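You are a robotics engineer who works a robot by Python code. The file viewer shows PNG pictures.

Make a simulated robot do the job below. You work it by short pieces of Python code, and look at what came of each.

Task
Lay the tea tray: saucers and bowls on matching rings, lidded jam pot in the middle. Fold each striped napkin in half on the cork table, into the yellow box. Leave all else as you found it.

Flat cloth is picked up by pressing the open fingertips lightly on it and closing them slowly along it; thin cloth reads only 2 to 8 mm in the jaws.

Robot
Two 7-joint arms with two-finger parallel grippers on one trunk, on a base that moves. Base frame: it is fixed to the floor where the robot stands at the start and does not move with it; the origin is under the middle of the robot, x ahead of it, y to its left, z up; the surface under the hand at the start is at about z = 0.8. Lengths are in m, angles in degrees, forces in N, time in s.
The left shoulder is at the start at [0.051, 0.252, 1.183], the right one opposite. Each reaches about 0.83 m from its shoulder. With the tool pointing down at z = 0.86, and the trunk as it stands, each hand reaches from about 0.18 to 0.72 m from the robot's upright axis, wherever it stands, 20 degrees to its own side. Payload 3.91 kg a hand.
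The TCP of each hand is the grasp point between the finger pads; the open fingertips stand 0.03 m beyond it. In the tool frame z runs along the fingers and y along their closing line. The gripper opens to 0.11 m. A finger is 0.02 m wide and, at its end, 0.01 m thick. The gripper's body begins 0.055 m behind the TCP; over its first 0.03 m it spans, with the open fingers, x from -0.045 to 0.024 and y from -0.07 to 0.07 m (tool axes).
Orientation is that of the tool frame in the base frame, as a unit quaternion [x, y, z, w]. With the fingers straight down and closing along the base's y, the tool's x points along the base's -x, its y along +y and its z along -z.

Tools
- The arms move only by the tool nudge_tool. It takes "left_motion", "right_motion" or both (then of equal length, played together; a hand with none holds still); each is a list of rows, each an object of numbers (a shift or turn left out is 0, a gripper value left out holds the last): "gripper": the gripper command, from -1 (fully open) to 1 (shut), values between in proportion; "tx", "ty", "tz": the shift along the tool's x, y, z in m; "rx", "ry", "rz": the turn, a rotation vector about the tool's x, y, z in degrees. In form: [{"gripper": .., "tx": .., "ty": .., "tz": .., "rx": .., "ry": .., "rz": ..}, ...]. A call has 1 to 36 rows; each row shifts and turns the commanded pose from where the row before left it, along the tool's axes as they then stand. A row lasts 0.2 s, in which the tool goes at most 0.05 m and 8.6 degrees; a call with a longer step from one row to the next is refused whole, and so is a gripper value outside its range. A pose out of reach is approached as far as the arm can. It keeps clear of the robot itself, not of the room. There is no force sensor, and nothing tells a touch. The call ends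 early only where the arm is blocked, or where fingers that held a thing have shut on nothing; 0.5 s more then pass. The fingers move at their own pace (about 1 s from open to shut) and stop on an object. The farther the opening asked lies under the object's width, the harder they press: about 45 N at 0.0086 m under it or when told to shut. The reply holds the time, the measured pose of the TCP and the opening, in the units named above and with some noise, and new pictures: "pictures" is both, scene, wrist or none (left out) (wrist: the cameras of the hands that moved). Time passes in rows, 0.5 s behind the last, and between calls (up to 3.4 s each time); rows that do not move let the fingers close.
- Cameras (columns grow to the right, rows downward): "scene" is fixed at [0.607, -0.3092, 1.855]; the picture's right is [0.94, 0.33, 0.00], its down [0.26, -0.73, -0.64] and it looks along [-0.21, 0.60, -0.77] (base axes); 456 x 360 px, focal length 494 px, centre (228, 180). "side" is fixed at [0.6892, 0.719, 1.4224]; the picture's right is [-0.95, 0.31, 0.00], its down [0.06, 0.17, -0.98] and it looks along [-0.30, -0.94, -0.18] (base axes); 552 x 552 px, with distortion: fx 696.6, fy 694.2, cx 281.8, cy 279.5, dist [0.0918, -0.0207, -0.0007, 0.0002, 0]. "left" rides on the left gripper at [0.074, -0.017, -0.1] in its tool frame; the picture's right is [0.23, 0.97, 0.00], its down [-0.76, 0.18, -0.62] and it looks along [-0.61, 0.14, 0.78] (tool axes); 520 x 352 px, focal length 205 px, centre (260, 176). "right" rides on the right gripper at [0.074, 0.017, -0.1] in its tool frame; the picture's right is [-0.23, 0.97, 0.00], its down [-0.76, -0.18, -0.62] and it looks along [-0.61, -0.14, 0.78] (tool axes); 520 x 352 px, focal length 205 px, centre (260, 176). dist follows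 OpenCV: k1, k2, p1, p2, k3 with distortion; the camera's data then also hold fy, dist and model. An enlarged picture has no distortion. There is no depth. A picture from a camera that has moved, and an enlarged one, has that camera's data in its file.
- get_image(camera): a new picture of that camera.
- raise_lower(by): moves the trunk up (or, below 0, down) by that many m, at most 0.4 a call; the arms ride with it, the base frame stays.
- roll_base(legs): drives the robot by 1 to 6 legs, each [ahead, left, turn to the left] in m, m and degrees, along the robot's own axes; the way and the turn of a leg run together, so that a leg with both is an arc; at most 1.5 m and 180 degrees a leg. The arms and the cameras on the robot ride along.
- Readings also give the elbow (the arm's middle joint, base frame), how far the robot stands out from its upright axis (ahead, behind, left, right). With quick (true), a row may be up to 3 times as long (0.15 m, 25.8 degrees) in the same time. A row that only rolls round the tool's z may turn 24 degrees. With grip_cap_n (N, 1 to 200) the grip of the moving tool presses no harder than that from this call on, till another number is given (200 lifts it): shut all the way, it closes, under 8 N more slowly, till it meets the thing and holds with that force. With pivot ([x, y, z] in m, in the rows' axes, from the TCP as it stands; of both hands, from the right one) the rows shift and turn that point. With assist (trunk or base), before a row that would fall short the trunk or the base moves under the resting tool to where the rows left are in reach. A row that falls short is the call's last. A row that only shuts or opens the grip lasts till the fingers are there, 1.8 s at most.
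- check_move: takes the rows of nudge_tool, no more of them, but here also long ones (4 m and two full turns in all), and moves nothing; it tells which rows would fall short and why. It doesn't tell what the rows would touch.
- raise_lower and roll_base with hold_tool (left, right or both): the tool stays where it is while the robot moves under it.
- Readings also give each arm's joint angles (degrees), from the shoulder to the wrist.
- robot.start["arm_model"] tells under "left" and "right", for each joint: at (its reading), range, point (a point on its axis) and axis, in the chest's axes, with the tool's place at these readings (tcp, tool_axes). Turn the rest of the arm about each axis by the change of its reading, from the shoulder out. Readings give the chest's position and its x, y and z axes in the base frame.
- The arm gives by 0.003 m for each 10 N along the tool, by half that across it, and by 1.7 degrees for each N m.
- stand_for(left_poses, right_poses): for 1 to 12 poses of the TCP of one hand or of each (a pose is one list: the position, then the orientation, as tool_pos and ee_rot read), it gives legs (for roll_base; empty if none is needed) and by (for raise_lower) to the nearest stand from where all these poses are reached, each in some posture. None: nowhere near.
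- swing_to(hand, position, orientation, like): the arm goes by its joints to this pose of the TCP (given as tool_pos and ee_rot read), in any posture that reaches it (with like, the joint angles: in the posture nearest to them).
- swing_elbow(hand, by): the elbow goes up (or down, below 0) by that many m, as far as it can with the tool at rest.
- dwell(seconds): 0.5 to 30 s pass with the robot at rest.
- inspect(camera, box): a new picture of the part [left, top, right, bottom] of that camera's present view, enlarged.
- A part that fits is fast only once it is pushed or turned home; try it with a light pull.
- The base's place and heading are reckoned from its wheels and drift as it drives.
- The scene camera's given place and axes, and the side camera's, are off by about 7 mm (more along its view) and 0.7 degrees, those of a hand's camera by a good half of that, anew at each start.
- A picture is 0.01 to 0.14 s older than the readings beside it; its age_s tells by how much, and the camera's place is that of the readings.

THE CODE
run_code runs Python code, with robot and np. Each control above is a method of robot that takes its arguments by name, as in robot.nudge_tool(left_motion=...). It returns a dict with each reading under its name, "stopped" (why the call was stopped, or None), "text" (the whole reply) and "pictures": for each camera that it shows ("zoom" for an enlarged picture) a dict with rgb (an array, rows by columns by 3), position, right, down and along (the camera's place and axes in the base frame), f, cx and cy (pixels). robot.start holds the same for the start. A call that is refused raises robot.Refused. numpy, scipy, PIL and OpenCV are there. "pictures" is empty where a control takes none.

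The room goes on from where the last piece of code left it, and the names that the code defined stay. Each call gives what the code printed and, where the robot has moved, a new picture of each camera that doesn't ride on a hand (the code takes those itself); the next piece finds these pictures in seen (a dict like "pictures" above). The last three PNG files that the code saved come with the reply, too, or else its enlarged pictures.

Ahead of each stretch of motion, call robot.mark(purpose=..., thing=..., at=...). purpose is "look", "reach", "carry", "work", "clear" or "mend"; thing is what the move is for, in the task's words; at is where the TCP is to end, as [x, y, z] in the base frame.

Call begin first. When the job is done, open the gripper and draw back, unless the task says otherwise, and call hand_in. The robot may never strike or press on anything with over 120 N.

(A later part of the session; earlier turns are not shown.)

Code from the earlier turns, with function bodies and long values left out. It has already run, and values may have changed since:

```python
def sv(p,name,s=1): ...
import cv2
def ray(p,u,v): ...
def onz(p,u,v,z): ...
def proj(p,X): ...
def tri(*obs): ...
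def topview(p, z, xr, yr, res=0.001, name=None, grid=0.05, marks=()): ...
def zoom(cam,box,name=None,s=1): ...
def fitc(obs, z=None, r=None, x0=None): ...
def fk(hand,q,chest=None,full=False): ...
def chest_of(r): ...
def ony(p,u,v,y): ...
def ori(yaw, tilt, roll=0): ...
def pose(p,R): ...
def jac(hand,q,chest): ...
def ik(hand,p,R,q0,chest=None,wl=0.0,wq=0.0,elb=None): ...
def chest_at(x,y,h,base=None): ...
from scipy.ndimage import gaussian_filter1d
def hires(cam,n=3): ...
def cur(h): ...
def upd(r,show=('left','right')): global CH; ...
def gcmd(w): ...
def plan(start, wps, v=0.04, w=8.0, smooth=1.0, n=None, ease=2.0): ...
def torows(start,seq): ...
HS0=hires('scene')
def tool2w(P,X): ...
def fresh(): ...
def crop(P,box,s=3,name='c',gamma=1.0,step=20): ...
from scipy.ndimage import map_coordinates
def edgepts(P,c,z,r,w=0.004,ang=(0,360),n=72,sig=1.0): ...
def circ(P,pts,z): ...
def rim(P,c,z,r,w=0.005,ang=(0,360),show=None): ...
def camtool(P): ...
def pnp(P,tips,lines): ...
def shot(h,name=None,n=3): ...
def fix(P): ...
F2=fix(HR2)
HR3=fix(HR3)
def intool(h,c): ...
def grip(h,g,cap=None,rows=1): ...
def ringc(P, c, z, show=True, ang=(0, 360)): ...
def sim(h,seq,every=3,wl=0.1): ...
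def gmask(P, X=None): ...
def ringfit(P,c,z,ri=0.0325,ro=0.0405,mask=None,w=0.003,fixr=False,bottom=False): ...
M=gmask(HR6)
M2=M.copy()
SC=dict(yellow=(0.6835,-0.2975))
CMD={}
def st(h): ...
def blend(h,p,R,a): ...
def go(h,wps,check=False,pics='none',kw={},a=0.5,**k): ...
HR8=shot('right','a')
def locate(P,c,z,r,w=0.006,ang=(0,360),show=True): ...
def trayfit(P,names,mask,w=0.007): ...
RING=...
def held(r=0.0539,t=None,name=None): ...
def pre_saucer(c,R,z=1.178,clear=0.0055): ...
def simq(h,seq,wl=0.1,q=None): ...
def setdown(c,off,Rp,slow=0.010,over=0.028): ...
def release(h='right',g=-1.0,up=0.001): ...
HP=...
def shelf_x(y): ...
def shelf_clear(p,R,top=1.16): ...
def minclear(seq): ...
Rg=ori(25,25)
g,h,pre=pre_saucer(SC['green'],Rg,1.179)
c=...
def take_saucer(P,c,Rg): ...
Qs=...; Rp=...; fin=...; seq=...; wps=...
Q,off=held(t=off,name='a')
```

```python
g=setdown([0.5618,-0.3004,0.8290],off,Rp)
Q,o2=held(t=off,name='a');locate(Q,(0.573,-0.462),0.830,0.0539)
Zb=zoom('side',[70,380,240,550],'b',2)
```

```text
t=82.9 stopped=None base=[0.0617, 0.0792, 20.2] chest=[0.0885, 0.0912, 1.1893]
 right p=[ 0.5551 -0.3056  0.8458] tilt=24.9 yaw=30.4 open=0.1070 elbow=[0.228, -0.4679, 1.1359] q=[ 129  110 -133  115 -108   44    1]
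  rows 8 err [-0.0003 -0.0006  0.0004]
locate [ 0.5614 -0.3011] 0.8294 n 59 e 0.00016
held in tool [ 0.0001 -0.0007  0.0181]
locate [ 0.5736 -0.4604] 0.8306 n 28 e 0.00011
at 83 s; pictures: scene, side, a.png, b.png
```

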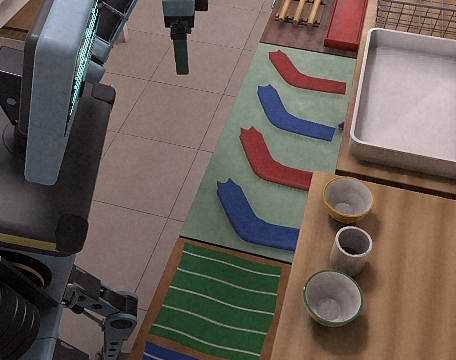

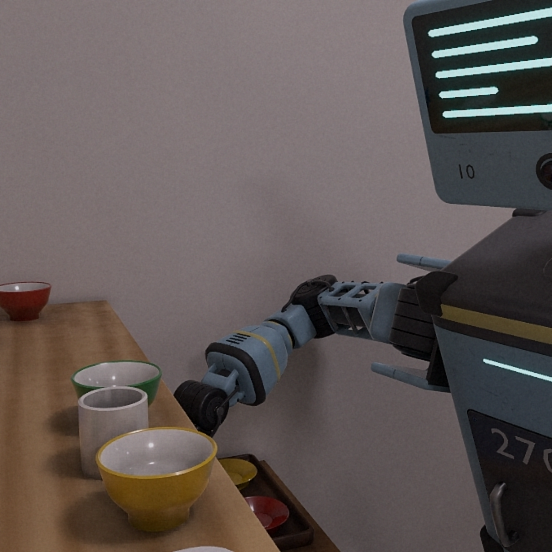

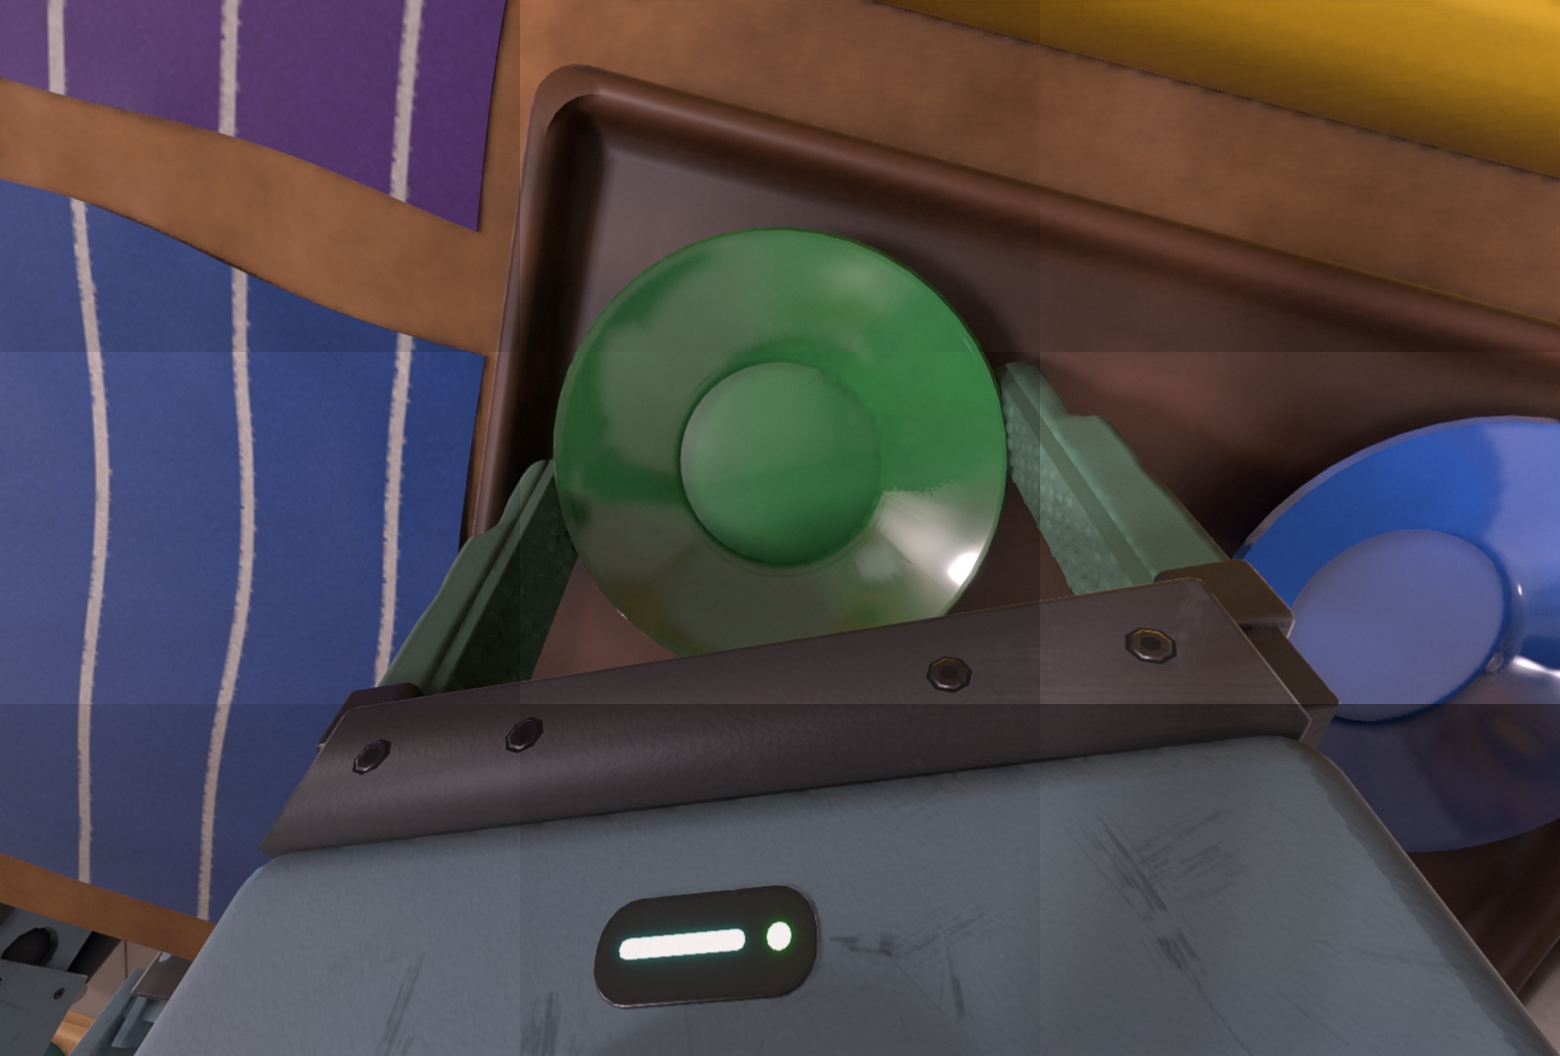

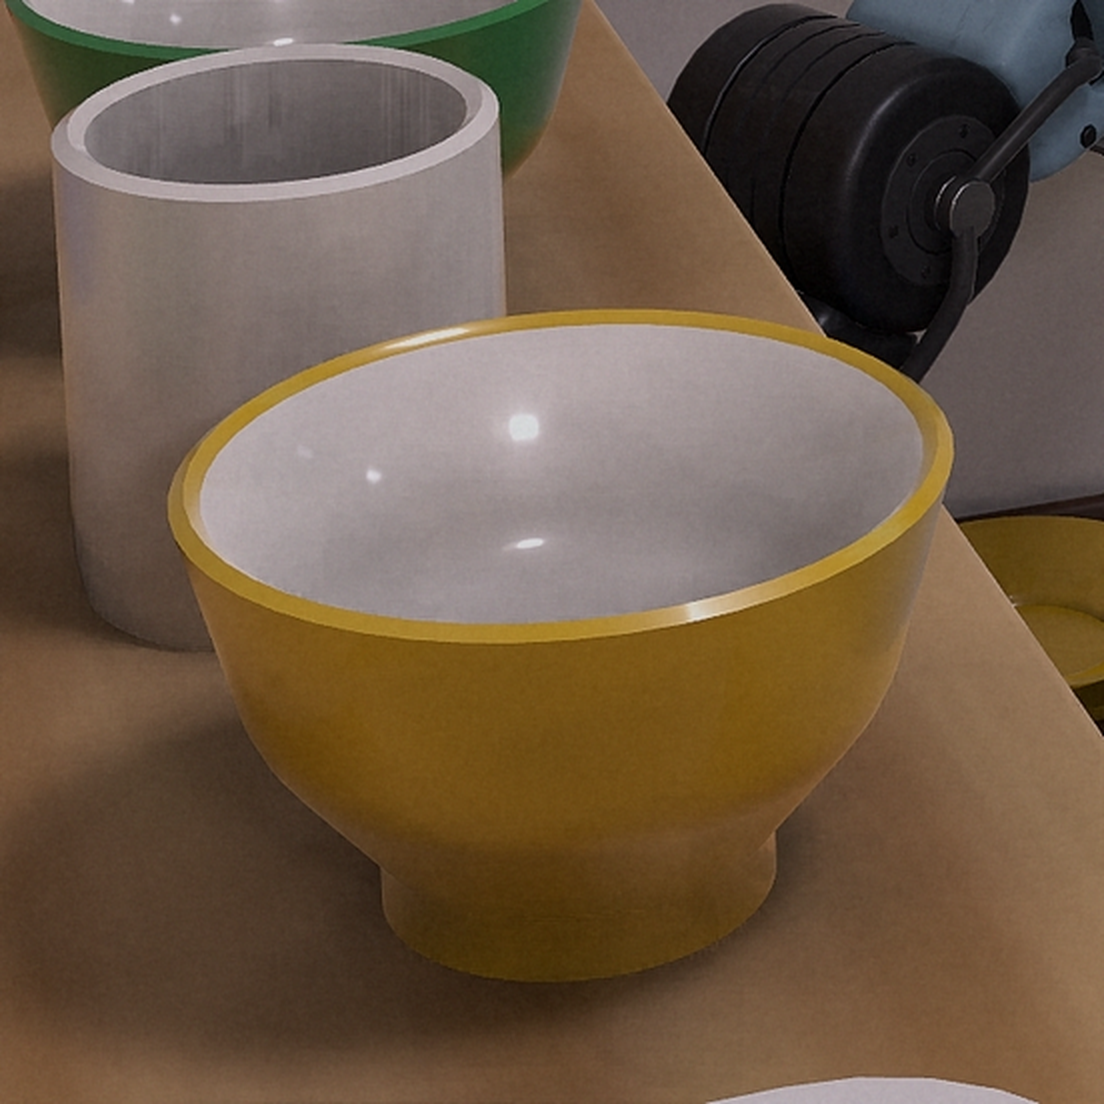

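```python
yb=[(168,512),(200,572),(330,625),(490,643),(700,622),(870,555),(953,455),(920,385),(800,329),(640,309),(450,330),(300,378),(200,440)]
qs,_=rim(HS0,(0.6286,0.2317),1.203,0.0425,w=0.003);qs2,pp2=rim(HS0,(0.6411,0.045),1.205,0.0425,w=0.003)
_,pp=rim(HS0,qs[:2],1.203,qs[2]+0.001,w=0.002)
a=fitc([(Zb,2,yb),(HS0,1,[(969,580),(1000,541),(1040,530),(1095,552),(1124,598),(1100,640),(1056,651),(995,628)])],x0=1.2);print('ybowl rim',a)
for z in (1.149,1.152,1.155): print('foot',fitc([(Zb,2,[(383,905),(420,955),(540,982),(680,960),(760,912),(776,870)])],z=z))
pot=[(52,148),(100,187),(220,201),(380,184),(470,148),(499,107),(450,64),(320,43),(180,60),(80,105)]
print('pot rim',fitc([(Zb,2,pot),(HS0,1,[(1006,716),(1025,686),(1055,679),(1098,697),(1117,733),(1098,764),(1066,770),(1020,747)])],x0=1.21))
for z in (1.149,1.152,1.155): print('pot base',fitc([(Zb,2,[(90,606),(115,630),(160,647),(212,652)])],z=z,r=0.025))
print('blue bowl',fitc([(F2,1,[(1107,0),(1130,28),(1165,45),(1210,51),(1260,42),(1300,22),(1326,0)])],z=1.209,r=0.0427))
H8=HR8
print('red bowl',fitc([(H8,1,[(1224,0),(1245,50),(1290,92),(1360,124),(1430,133),(1500,119),(1558,92)])],z=1.21,r=0.0427))
```

```text
rim [0.6276 0.2322 0.0409] z 1.203 inl 49/72 e 0.00033
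rim [0.6395 0.0448 0.0409] z 1.205 inl 52/72 e 0.00035
rim [0.6272 0.2328 0.0411] z 1.203 inl 52/72 e 0.00036
ybowl rim (array([0.6283, 0.232 , 1.2043, 0.0427]), 0.00091)
foot (array([0.6263, 0.2238, 1.149 , 0.0226]), 0.00014)
foot (array([0.627 , 0.2293, 1.152 , 0.0224]), 0.00013)
foot (array([0.6277, 0.2347, 1.155 , 0.0221]), 0.00013)
pot rim (array([0.6517, 0.1396, 1.2153, 0.0278]), 0.00055)
pot base (array([0.6878, 0.161 , 1.149 , 0.025 ]), 0.00142)
pot base (array([0.688 , 0.1673, 1.152 , 0.025 ]), 0.0014)
pot base (array([0.6883, 0.1736, 1.155 , 0.025 ]), 0.00138)
blue bowl (array([ 0.8253, -0.2863,  1.209 ,  0.0427]), 0.00026)
red bowl (array([ 0.7444, -0.4405,  1.21  ,  0.0427]), 0.00029)
at 83 s; pictures: none, as the robot has not moved
```

```python
RB=0.043;OB=np.array([0,0,0.006])
BW=dict(blue=(0.8253,-0.2863),red=(0.7444,-0.4405),green=(0.644,0.049),yellow=(0.631,0.236))
def pre_bowl(c,R,up=0.045):
    g=np.array(c)-R@OB;h=np.array([R[0,2],R[1,2],0]);h/=np.linalg.norm(h)
    return g,h,g-0.012*h+[0,0,up]
def safe_go(h,wps,lim=0.02,skip=0,**k):
    seq=plan(st(h),wps,**{a:b for a,b in k.items() if a in('v','w','ease')});mc=minclear(seq[skip:])
    tx=robot.check_move(**{h+'_motion':torows(st(h),seq)[:36]})['text'];print(len(seq),'rows; shelf clearance',mc,';',tx)
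    Qs=simq(h,seq,0.15)
    ok=mc>=lim and tx.startswith('every') and np.abs(np.diff(Qs,axis=0)).max()<30
    if ok: return go(h,wps,**k)
    print('NOT MOVED');print(np.round(Qs[::3]).astype(int))
robot.mark(purpose='clear',thing='green saucer',at=[0.555,-0.305,0.88])
release()
p,R=st('right')[:2]
Rg=ori(-10,28);g,h,pre=pre_bowl([*BW['blue'],1.209],Rg)
robot.mark(purpose='reach',thing='blue bowl',at=[float(x) for x in g])
wps=[(p+[0,0,0.03],R,None,0.015),((0.495,-0.32,0.96),ori(22,25)),((0.495,-0.32,1.20),ori(5,26)),((0.57,-0.30,1.265),ori(0,28)),(pre+[-0.06,0.01,0.02],Rg),(pre,Rg,None,0.025)]
r=safe_go('right',wps,v=0.045,a=1.0)
if r:
    Q=shot('right','a');c=locate(Q,BW['blue'],1.209,RB,w=0.005);print(intool('right',c))
```

```text
t=83.6 stopped=None base=[0.0617, 0.0792, 20.2] chest=[0.0885, 0.0913, 1.189]
 right p=[ 0.5556 -0.3055  0.8468] tilt=24.9 yaw=30.4 open=0.1099 elbow=[0.2309, -0.468, 1.14] q=[ 127  109 -131  115 -108   44    2]
  rows 1 err [ 0.0002 -0.0005  0.0004]
21 rows; shelf clearance 0.049 ; every row is in reach
max step [52 19 33 11 11 23  4] q2 range [ 92. 133.] err 0.0001 elbow y [-0.473 -0.304] end [-14 133  32  54 -67  74  22]
NOT MOVED
[[ 127  109 -131  115 -108   44    2]
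 [ 116  110 -118  118 -104   45    3]
 [ 111  125  -95  133  -97   61   10]
 [ 110  122  -66  132  -83   81   21]
 [  97  106  -35  119  -81  101   34]
 [  31  117   11   97  -76   83   35]
 [  -1  130   25   68  -68   75   29]
 [ -14  133   32   54  -67   74   22]]
at 84 s; pictures: scene, side
```

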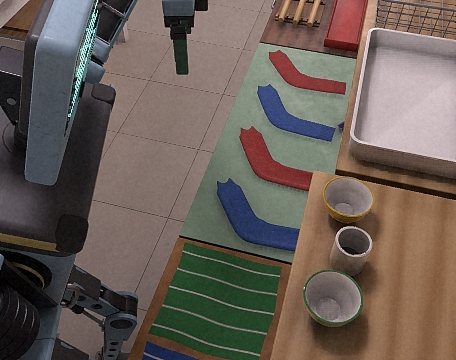

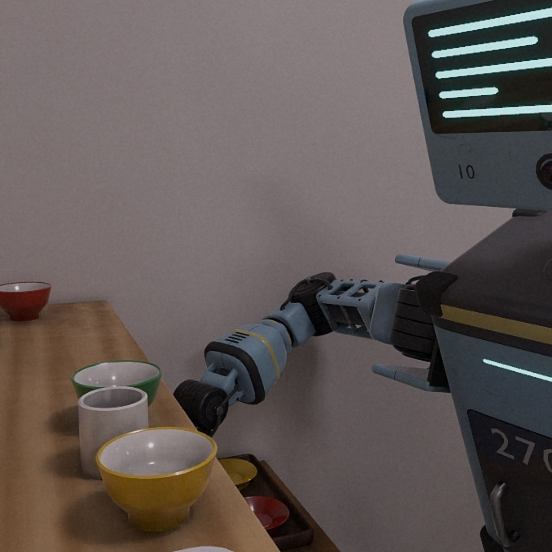

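```python
wps=[(p+[0,0,0.03],R,None,0.015),((0.495,-0.27,0.97),ori(22,22)),((0.49,-0.20,1.19),ori(8,20)),((0.56,-0.205,1.265),ori(2,25)),(pre+[-0.06,0.02,0.02],Rg),(pre,Rg,None,0.025)]
r=safe_go('right',wps,v=0.045,a=1.0)
if r:
    Q=shot('right','a');c=locate(Q,BW['blue'],1.209,RB,w=0.005);print(intool('right',c))
```

```text
22 rows; shelf clearance 0.038 ; every row is in reach
max step [16  8 14 11  6  9  7] q2 range [ 56. 117.] err 0.0001 elbow y [-0.473 -0.317] end [ 137   56  -83   54 -108   95   23]
t=88.6 stopped=None base=[0.0617, 0.0792, 20.2] chest=[0.0878, 0.0914, 1.1905]
 right p=[ 0.8105 -0.2825  1.2592] tilt=27.9 yaw=-9.9 open=0.1099 elbow=[0.46, -0.3169, 1.274] q=[ 136   56  -82   54 -108   95   23]
  rows 22 err [-0.0002  0.0012 -0.0001]
locate [ 0.8236 -0.2849] 1.2005 n 51 e 0.00024
[-0.0157 -0.0002  0.0581]
at 89 s; pictures: scene, side, a.png
```

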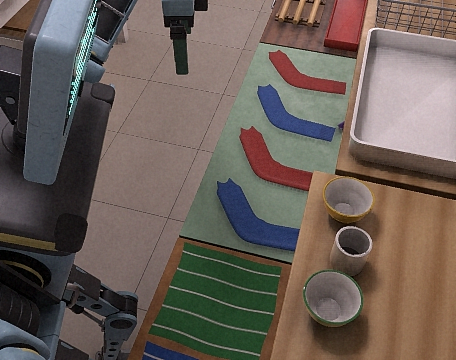

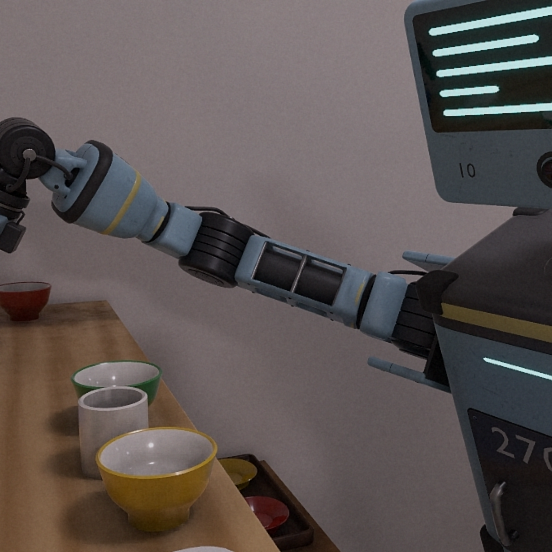

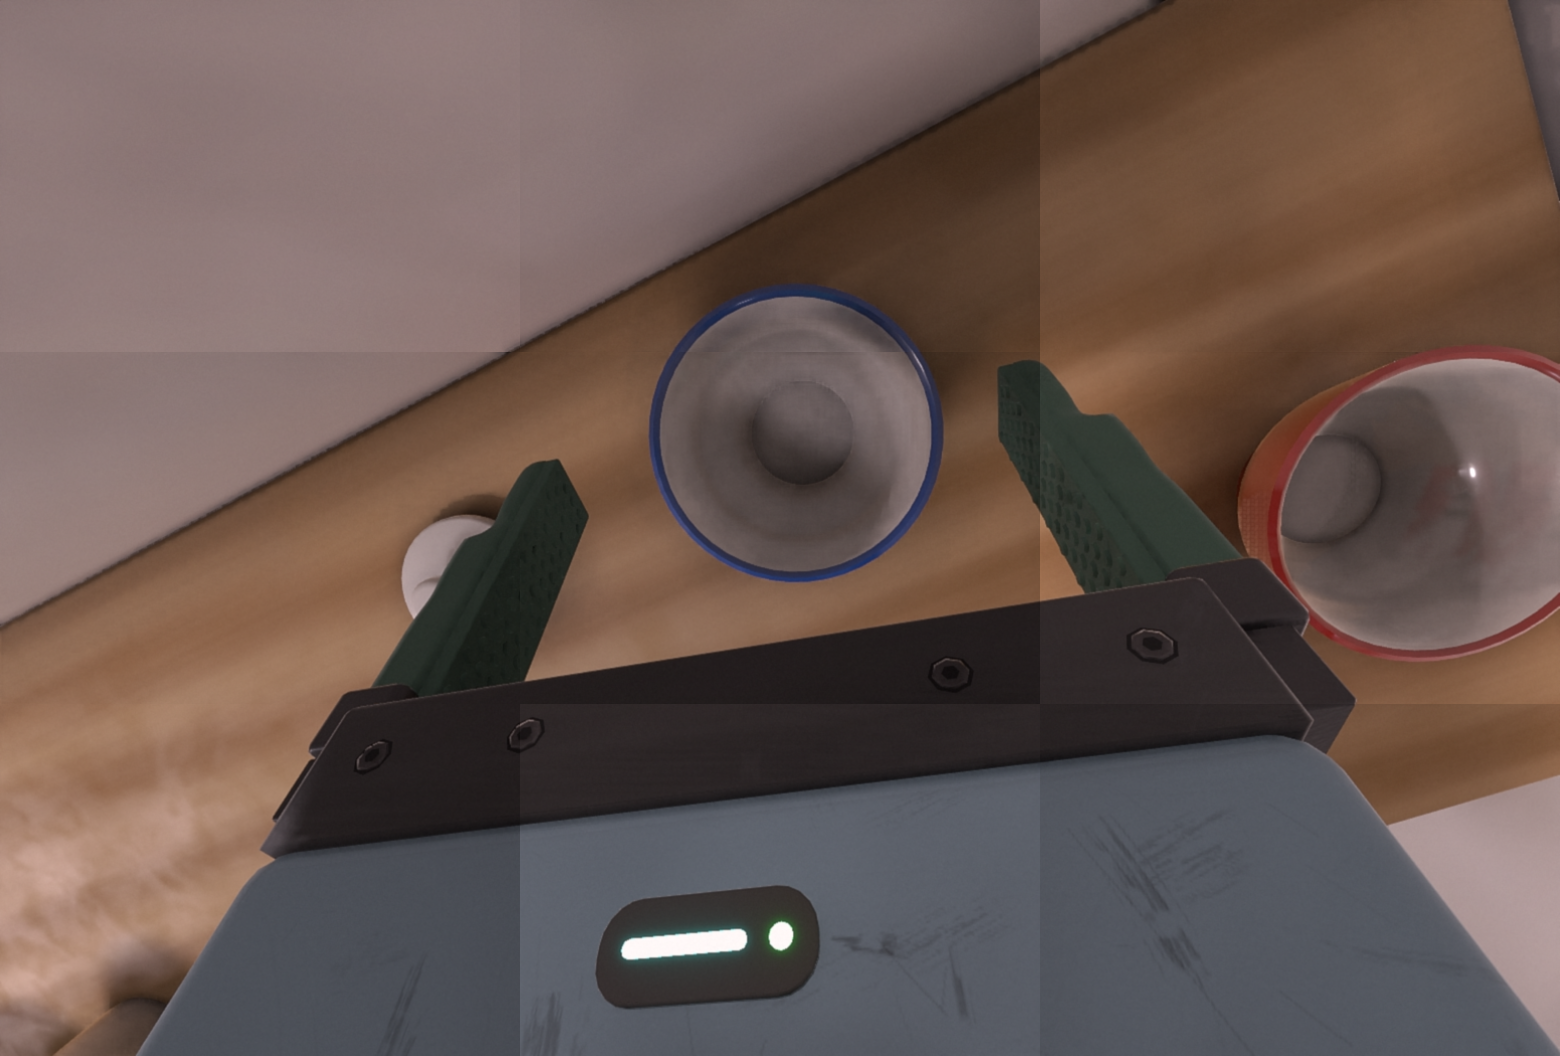

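```python
def satedge(P,c,z,r,w,sign=1,n=72,mask=None):
    hsv=cv2.cvtColor(P['rgb'],cv2.COLOR_RGB2HSV)[...,1].astype(np.float32);pts=[]
    for a in np.linspace(0,2*np.pi,n,endpoint=False):
        rr=np.linspace(r-w,r+w,81);uv=proj(P,np.stack([c[0]+rr*np.cos(a),c[1]+rr*np.sin(a),np.full_like(rr,z)],1))
        if uv.min()<2 or uv[:,0].max()>1558 or uv[:,1].max()>1054: continue
        g=sign*gaussian_filter1d(map_coordinates(hsv,[uv[:,1]-.5,uv[:,0]-.5],order=1),2.5,order=1);i=int(np.argmax(g[3:-3]))+3
        if mask is not None and mask[int(uv[i,1]),int(uv[i,0])]: continue
        pts.append(uv[i])
    return np.array(pts)
RI=0.0398
def locbowl(P,c,z,r=None,w=0.008,mask=None,show=True):
    r=r or RI;rr=r
    for ww in (w,0.003,0.002):
        pts=satedge(P,c,z,rr,ww,mask=mask);q,ok,e=circ(P,pts,z);c,rr=q[:2],q[2]
    cz=P['position'][2];z2=cz-(cz-z)*r/q[2];q2,ok,e=circ(P,pts[ok],z2)
    if show: print('bowl',q2[:2],round(z2,4),'(r at z guess %.4f)'%q[2],'n',len(ok),'e %.5f'%e)
    return np.array([q2[0],q2[1],z2])
c=locbowl(Q,BW['blue'],1.209)
print(fitc([(Q,1,[(649,432),(680,338),(800,284),(915,340),(944,430),(905,535),(795,582),(690,537)])],z=1.209))
locbowl(Q,BW['red'],1.209,mask=M);locbowl(HR3,BW['green'],1.209,mask=M)
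print('back edge',onz(Q,780,211,1.158),onz(Q,300,470,1.158),onz(Q,1140,10,1.158),'right end',onz(Q,1507,0,1.158),onz(Q,1560,215,1.158))
print('camera front',(cur('right')[0]+HP@cur('right')[1].T)[:,0].max())
```

```text
bowl [ 0.8243 -0.2875] 1.2081 (r at z guess 0.0396) n 70 e 0.00003
(array([ 0.8244, -0.2878,  1.209 ,  0.0429]), 0.00025)
bowl [ 0.7437 -0.4432] 1.2081 (r at z guess 0.0396) n 48 e 0.00016
bowl [0.6432 0.0485] 1.2075 (r at z guess 0.0394) n 55 e 0.00008
back edge [ 0.8986 -0.3073  1.158 ] [ 0.8849 -0.0901  1.158 ] [ 0.9083 -0.4327  1.158 ] right end [ 0.8673 -0.5283  1.158 ] [ 0.8016 -0.5316  1.158 ]
camera front 0.8492318006973254
at 89 s; pictures: none, as the robot has not moved
```

```python
def heldbowl(t,name=None):
    Q=shot('right',name);pp,Rh=cur('right');e=pp+Rh@t
    c=locbowl(Q,e[:2],e[2],w=0.005,mask=MB);o=intool('right',c);print('held in tool',o);return Q,o
MB=np.zeros((1056,1560),np.uint8);cv2.fillPoly(MB,[np.array([(0,1056),(0,745),(1560,520),(1560,1056)],np.int32)],1)
def take_bowl(c,Rg):
    CMD['right']=cur('right');g,h,pre=pre_bowl(c,Rg)
    go('right',[(g,Rg,gcmd(0.102),0.014)],ease=1.6)
    grip('right',1.0,cap=22)
    return heldbowl(OB,'a')
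Q,off=take_bowl(c,Rg)
SAU=dict(red=(0.4022,-0.3101),yellow=(0.4124,-0.4719),blue=(0.5730,-0.4618),green=(0.5615,-0.3008))
ZB=0.830-0.0145+0.0505
Rp=ori(-30,28);hh=np.array([np.cos(np.radians(-30)),np.sin(np.radians(-30)),0])
fin=np.array([*SAU['blue'],ZB])-Rp@off;hv=fin-0.06*hh+[0,0,0.04];print(fin,hv)
p0=st('right')[0]
wps=[(p0+[-0.004,0,0.02],Rg,None,0.012),((0.68,-0.27,1.245),Rg),((0.51,-0.28,1.235),ori(-10,28)),((0.50,-0.375,1.04),ori(-22,28)),(hv,Rp)]
seq=go('right',wps,check=True,v=0.038,ease=3);print(minclear(seq));Qs=simq('right',seq,0.15)
```

```text
t=89.8 stopped=None base=[0.0617, 0.0792, 20.2] chest=[0.088, 0.0913, 1.1905]
 right p=[ 0.8214 -0.2862  1.2133] tilt=28.4 yaw=-10.0 open=0.1030 elbow=[0.4589, -0.329, 1.2509] q=[ 131   59  -82   58 -108   90   25]
  rows 5 err [-0.0001  0.0008 -0.0001]
t=91.2 stopped=None base=[0.0617, 0.0792, 20.2] chest=[0.0879, 0.0914, 1.1905]
 right p=[ 0.8214 -0.2861  1.2134] tilt=28.4 yaw=-10.0 open=0.0838 elbow=[0.4589, -0.329, 1.2509] q=[ 131   59  -82   58 -108   90   25]
bowl [ 0.824  -0.2864] 1.2086 (r at z guess 0.0399) n 54 e 0.00003
held in tool [-0.     -0.0002  0.0055]
[ 0.5707 -0.4606  0.8709] [ 0.5187 -0.4306  0.9109]
23 rows: every row is in reach
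0.019
max step [11  7 13 11  5  8  5] q2 range [ 59. 125.] err 0.0002 elbow y [-0.473 -0.327] end [  98  119 -103  121 -126   52   69]
at 91 s; pictures: scene, side, a.png
```

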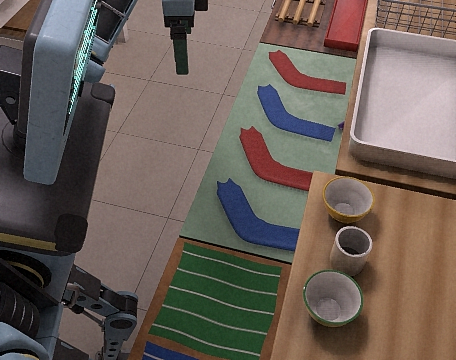

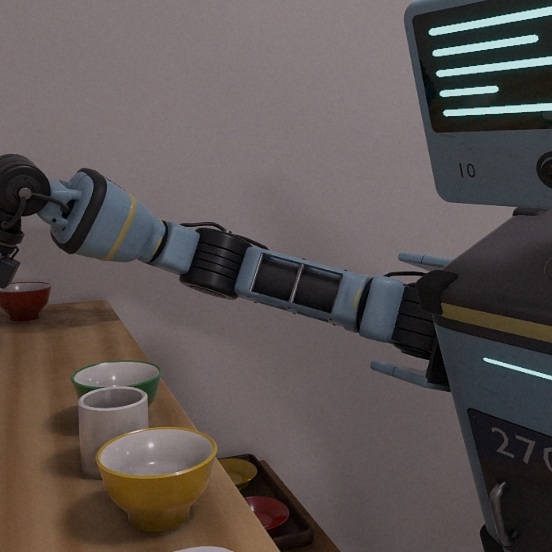

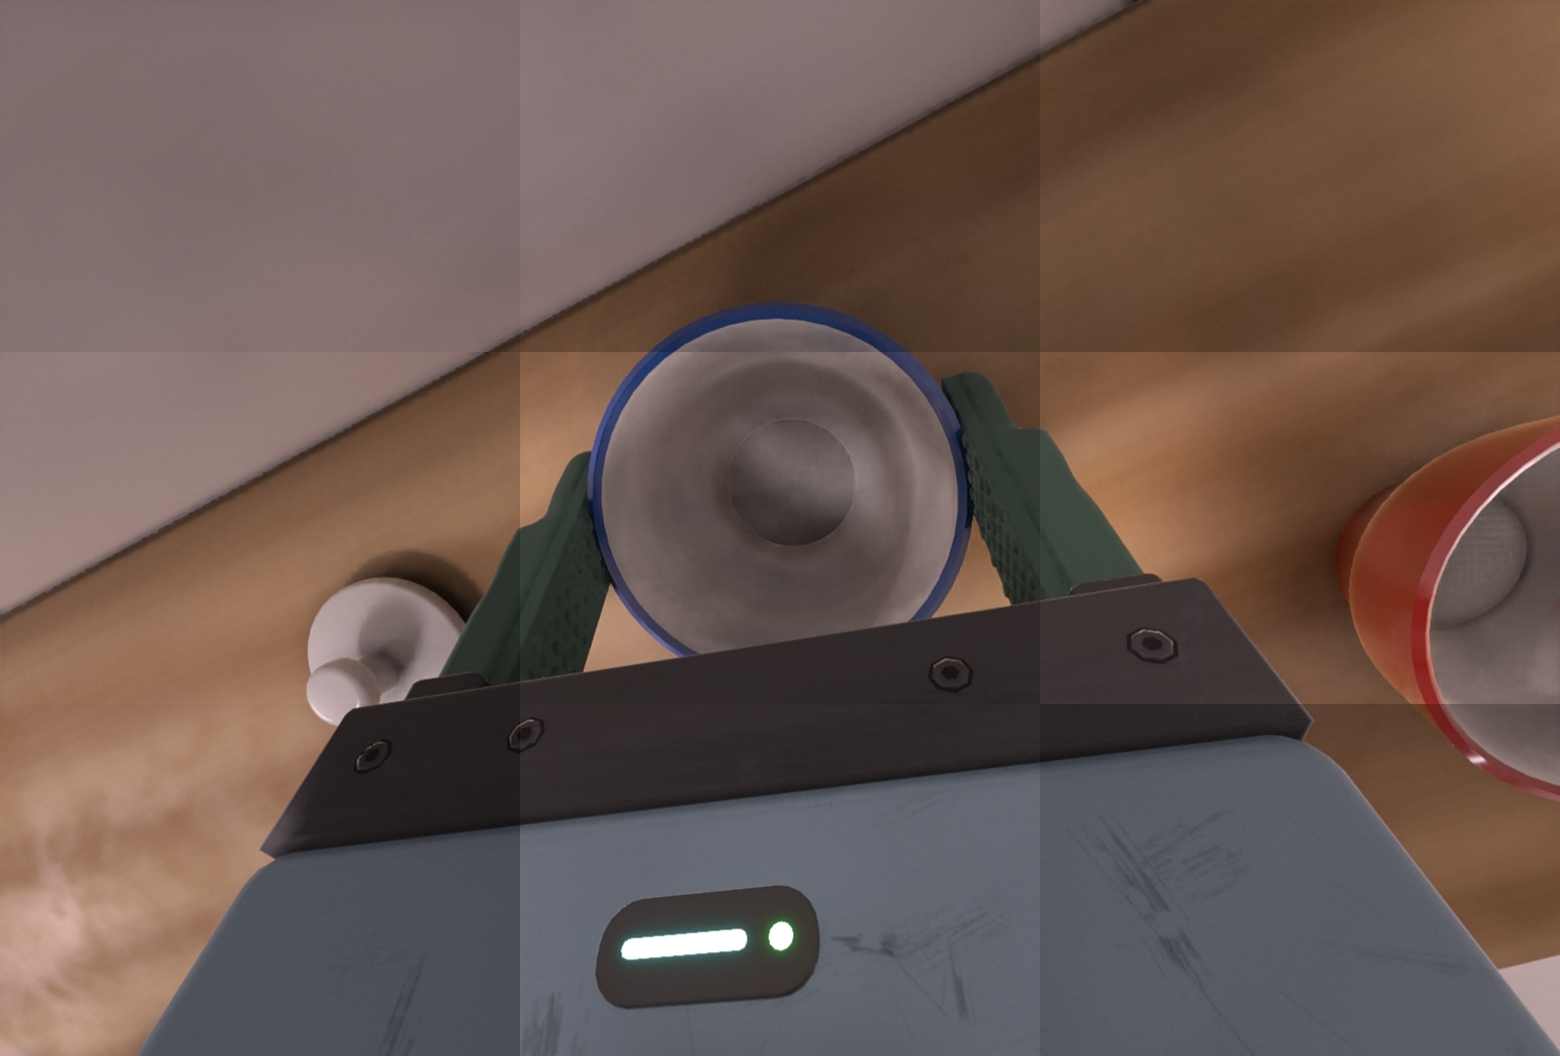

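```python
robot.mark(purpose='carry',thing='blue bowl',at=[float(x) for x in fin])
r=go('right',[(p0+[-0.004,0,0.016],Rg,None,0.012),((0.68,-0.27,1.232),Rg)],v=0.036)
Q,o2=heldbowl(off,'b')
if not r['stopped'] and np.linalg.norm(o2-off)<0.001:
    r=safe_go('right',[((0.51,-0.28,1.235),ori(-10,28)),((0.50,-0.375,1.04),ori(-22,28)),(hv,Rp)],v=0.038,ease=3)
    Q,off=heldbowl(off,'a')
    def locsaucer(P,c,mask,w=0.006):
        rr=0.0539;z=0.830
        for ww in (w,0.003,0.002):
            pts=np.array([u for u in edgepts(P,c,z,rr,ww) if not mask[int(u[1]),int(u[0])]]);q,ok,e=circ(P,pts,z);c,rr=q[:2],q[2]
        cz=P['position'][2];z2=cz-(cz-z)*0.0539/q[2];q2,ok,e=circ(P,pts[ok],z2)
        print('saucer',q2[:2],round(z2,4),'n',len(ok),'e %.5f'%e);return np.array([q2[0],q2[1],z2])
    MH=gmask(Q);cv2.circle(MH,(780,488),205,1,-1);cv2.fillPoly(MH,[np.array([(420,690),(520,520),(580,445),(940,365),(1050,420),(1160,580)],np.int32)],1)
    cs=locsaucer(Q,SAU['blue'],MH)
```

```text
t=93.2 stopped=None base=[0.0617, 0.0792, 20.2] chest=[0.0882, 0.0914, 1.1904]
 right p=[ 0.6802 -0.2696  1.2325] tilt=28.0 yaw=-10.0 open=0.0838 elbow=[0.3871, -0.407, 1.227] q=[ 134   77  -77   97 -103  104   44]
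  rows 8 err [0.0002 0.0004 0.0005]
bowl [ 0.6827 -0.2699] 1.2277 (r at z guess 0.0398) n 55 e 0.00003
held in tool [-0.     -0.0002  0.0054]
17 rows; shelf clearance 0.038 ; every row is in reach
max step [5 7 6 7 5 8 4] q2 range [ 77. 125.] err 0.0000 elbow y [-0.473 -0.407] end [ 101  119 -104  121 -126   53   68]
t=97.0 stopped=None base=[0.0617, 0.0792, 20.2] chest=[0.0879, 0.0913, 1.1903]
 right p=[ 0.5185 -0.4309  0.9104] tilt=27.9 yaw=-29.7 open=0.0838 elbow=[0.1518, -0.4689, 1.148] q=[ 120  122 -114  121 -127   62   60]
  rows 17 err [-0.0002 -0.0003 -0.0005]
bowl [ 0.5208 -0.4319] 0.9057 (r at z guess 0.0398) n 53 e 0.00003
held in tool [ 0.     -0.0003  0.0053]
saucer [ 0.5733 -0.4618] 0.8287 n 42 e 0.00013
at 97 s; pictures: scene, side, b.png, a.png
```

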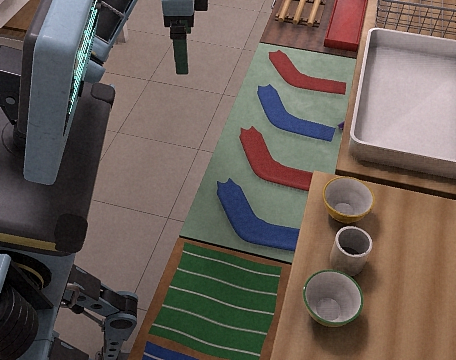

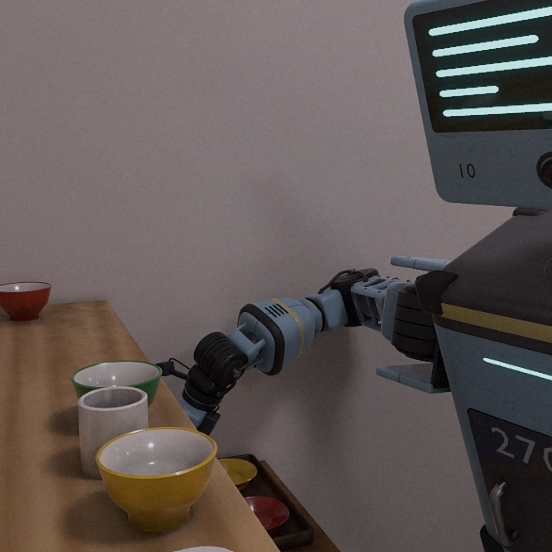

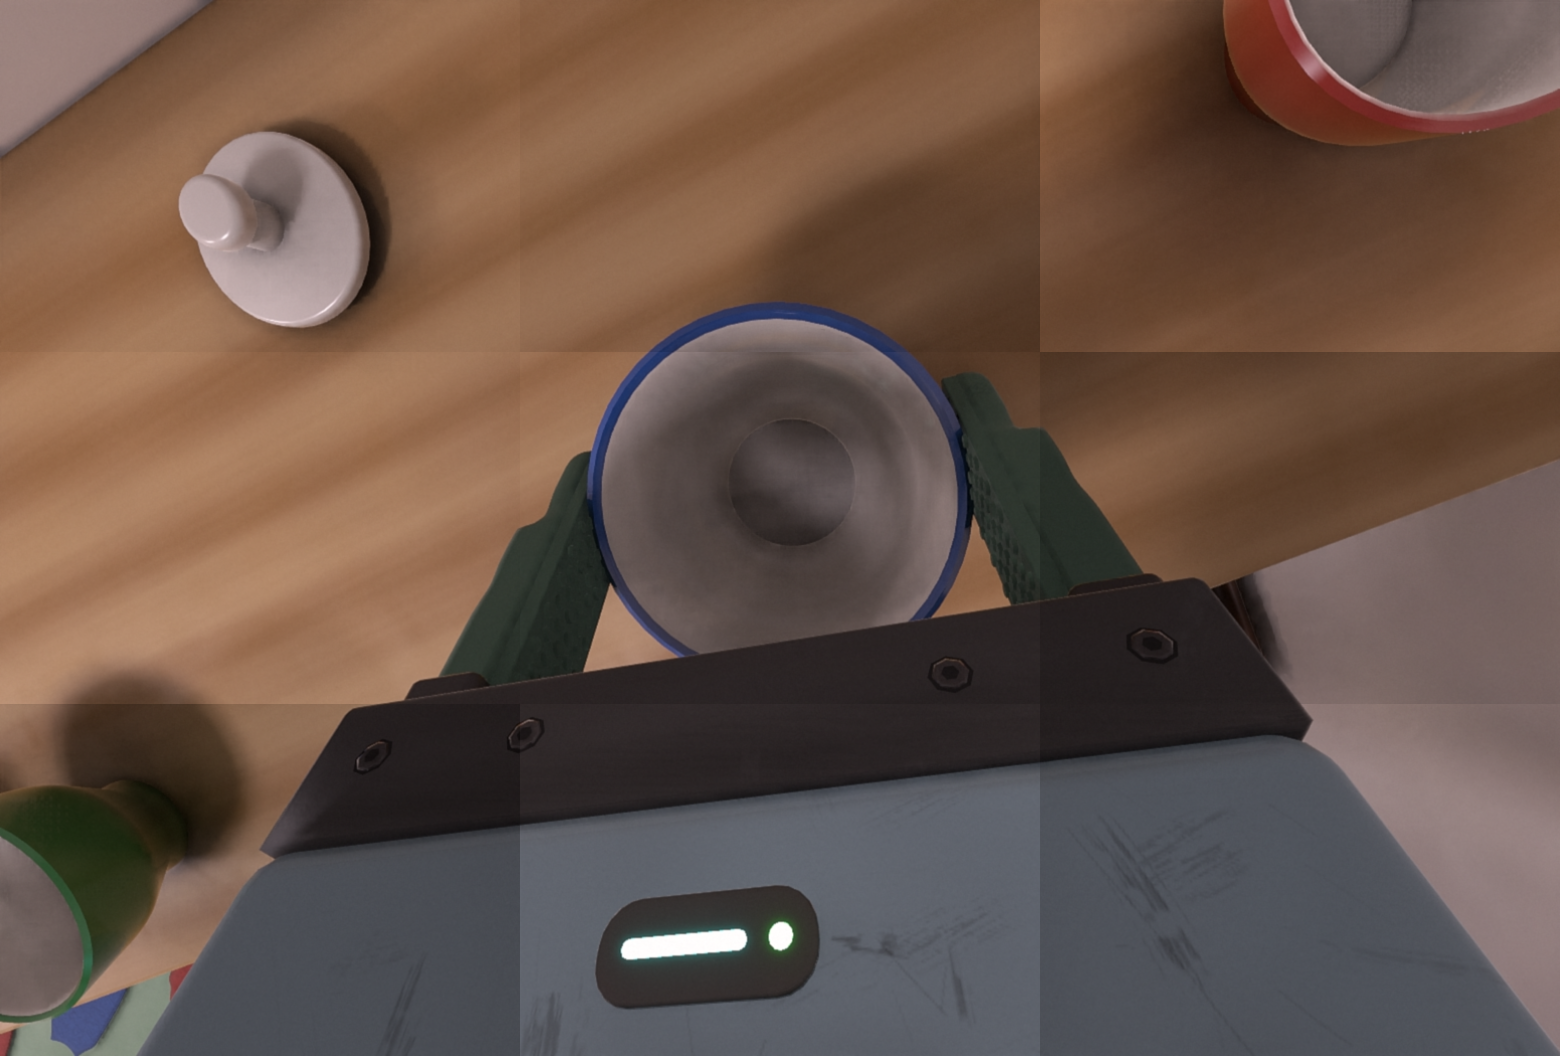

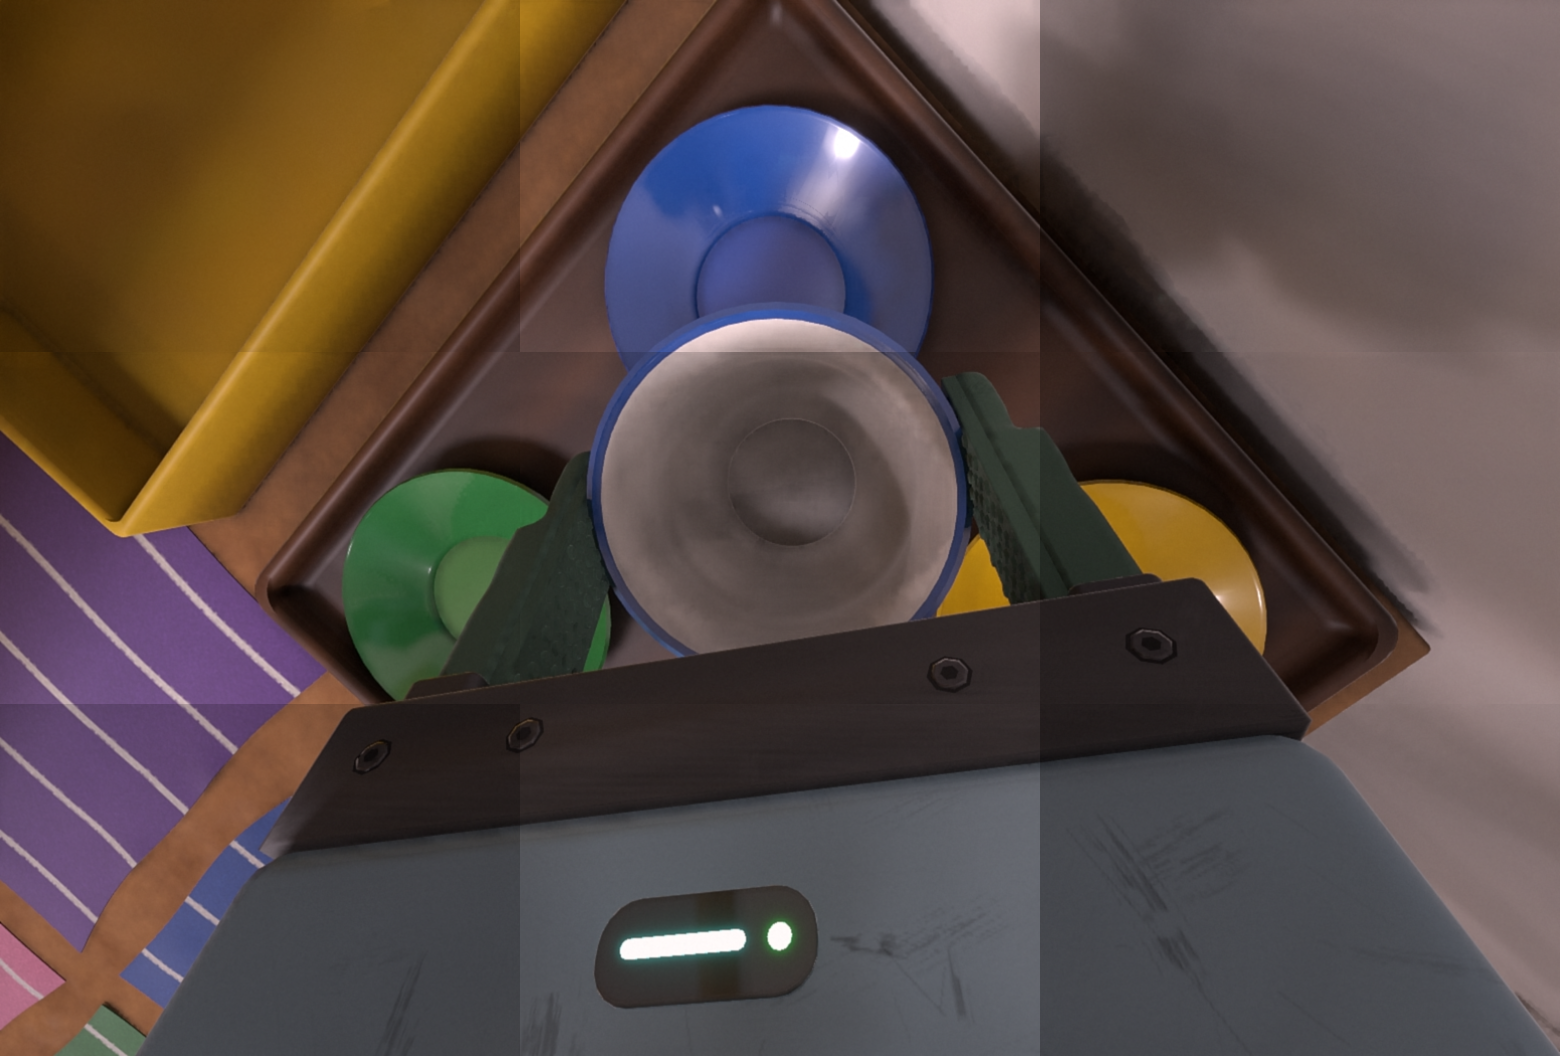

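```python
g=setdown([cs[0],cs[1],0.8660],off,Rp,over=0.026)
Q,o2=heldbowl(off,'a')
```

```text
t=98.8 stopped=None base=[0.0617, 0.0792, 20.2] chest=[0.0879, 0.0913, 1.1905]
 right p=[ 0.5713 -0.4605  0.8711] tilt=27.8 yaw=-30.2 open=0.0838 elbow=[0.211, -0.471, 1.1489] q=[ 122  112 -122  106 -125   53   59]
  rows 8 err [0.0003 0.0003 0.0004]
bowl [ 0.5736 -0.4615] 0.8664 (r at z guess 0.0398) n 49 e 0.00003
held in tool [ 0.     -0.0003  0.0053]
at 99 s; pictures: scene, side, a.png
```

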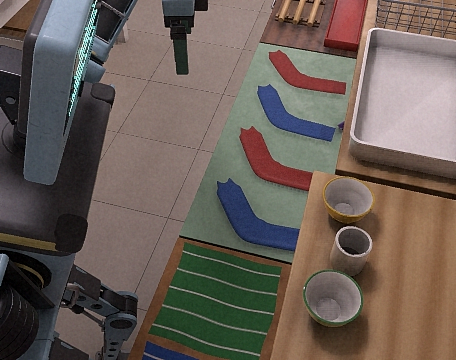

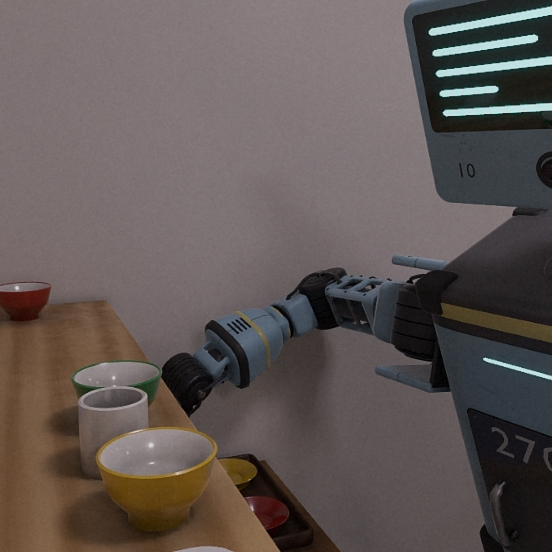

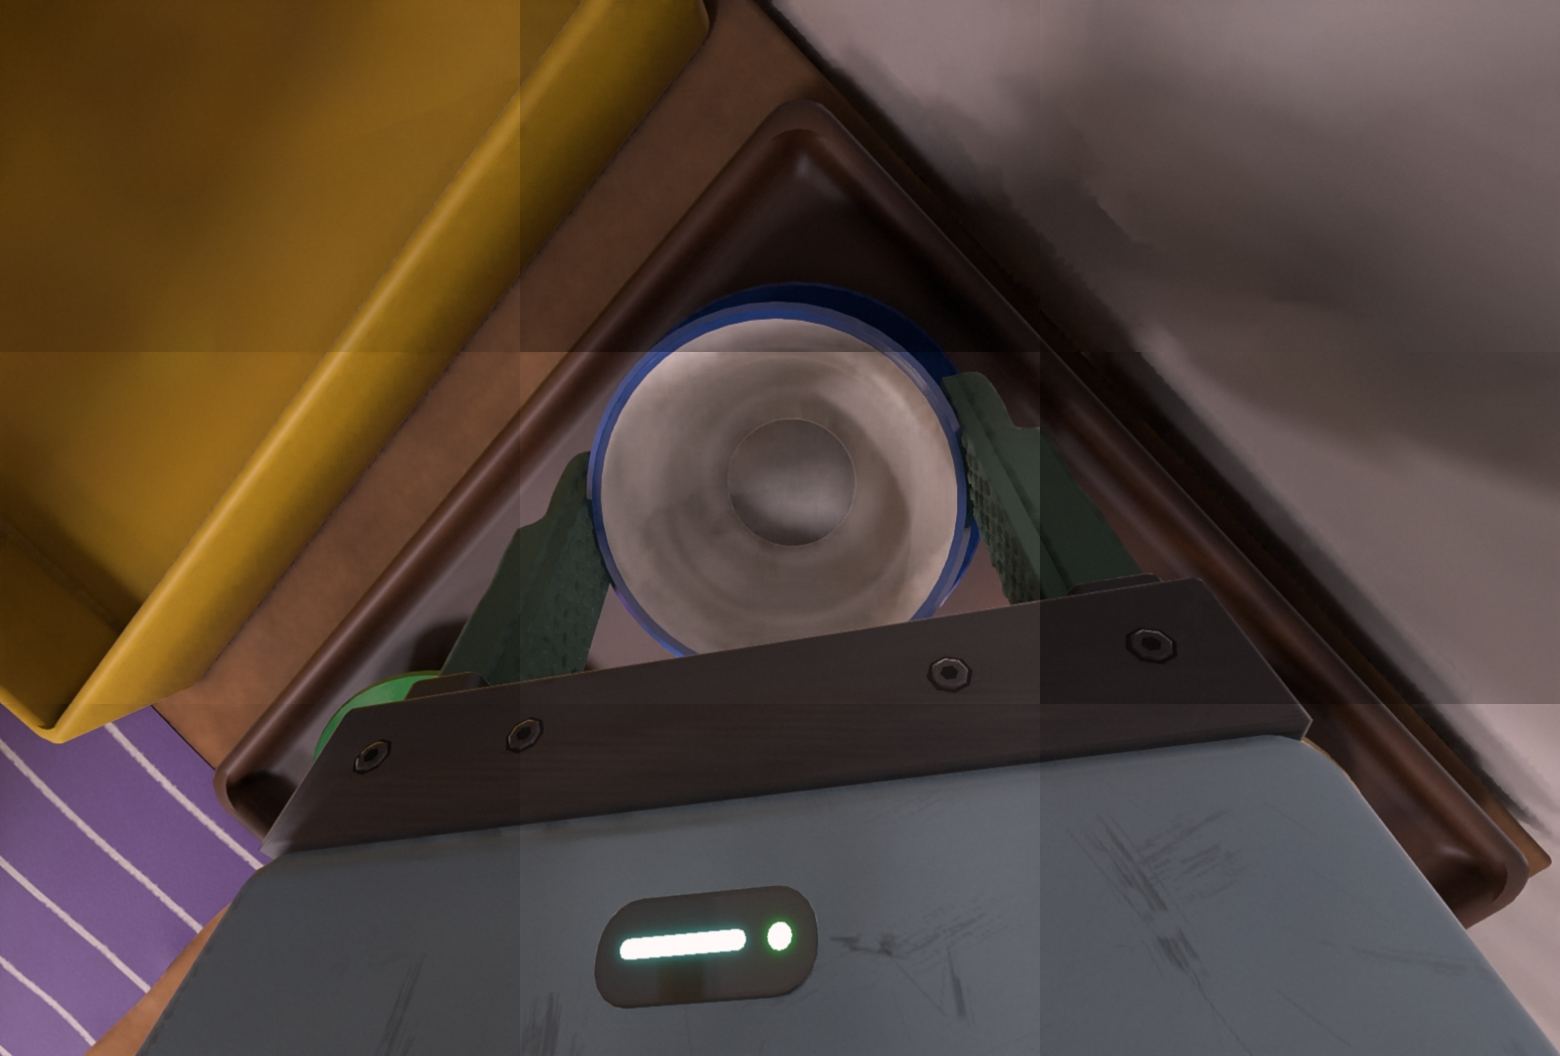

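```python
robot.mark(purpose='clear',thing='blue bowl',at=[0.55,-0.45,0.92])
release(g=gcmd(0.104),up=0.0)
Q=shot('right');cb=locbowl(Q,SAU['blue'],0.866,mask=MB)
p,R=st('right')[:2]
Rg=ori(35,25);g,h,pre=pre_bowl([0.6432,0.0485,1.2085],Rg,up=0.055)
robot.mark(purpose='reach',thing='green bowl',at=[float(x) for x in g])
wps=[(p+[-0.010,0.006,0.035],R,None,0.02),((0.495,-0.38,0.975),ori(-15,24)),((0.485,-0.2,1.11),ori(10,14)),((0.50,-0.05,1.255),ori(28,20)),(pre+[-0.05,-0.025,0.012],Rg),(pre,Rg,None,0.025)]
r=safe_go('right',wps,v=0.045,a=1.0)
if r:
    Q=shot('right','a');c=locbowl(Q,(0.6432,0.0485),1.2085);print(intool('right',c))
else: sv(Q,'a')
```

```text
t=99.4 stopped=None base=[0.0617, 0.0792, 20.2] chest=[0.0879, 0.0913, 1.1905]
 right p=[ 0.5713 -0.4604  0.871 ] tilt=27.8 yaw=-30.2 open=0.1037 elbow=[0.211, -0.471, 1.1489] q=[ 122  112 -122  106 -125   53   59]
  rows 1 err [0.0003 0.0004 0.0003]
bowl [ 0.5733 -0.461 ] 0.8659 (r at z guess 0.0398) n 46 e 0.00002
21 rows; shelf clearance 0.048 ; every row is in reach
max step [6 9 7 8 6 7 7] q2 range [ 45. 124.] err 0.0000 elbow y [-0.473 -0.263] end [135  45 -77  96 -85  98  38]
t=104.0 stopped=None base=[0.0617, 0.0792, 20.2] chest=[0.0877, 0.0913, 1.1907]
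 right p=[0.6327 0.0404 1.2693] tilt=25.1 yaw=34.6 open=0.1037 elbow=[0.4881, -0.258, 1.282] q=[132  45 -73  96 -87 100  38]
  rows 21 err [0.0014 0.0002 0.0004]
bowl [0.6429 0.0474] 1.209 (r at z guess 0.0399) n 71 e 0.00003
[-0.0143  0.0001  0.0598]
at 104 s; pictures: scene, side, a.png
```

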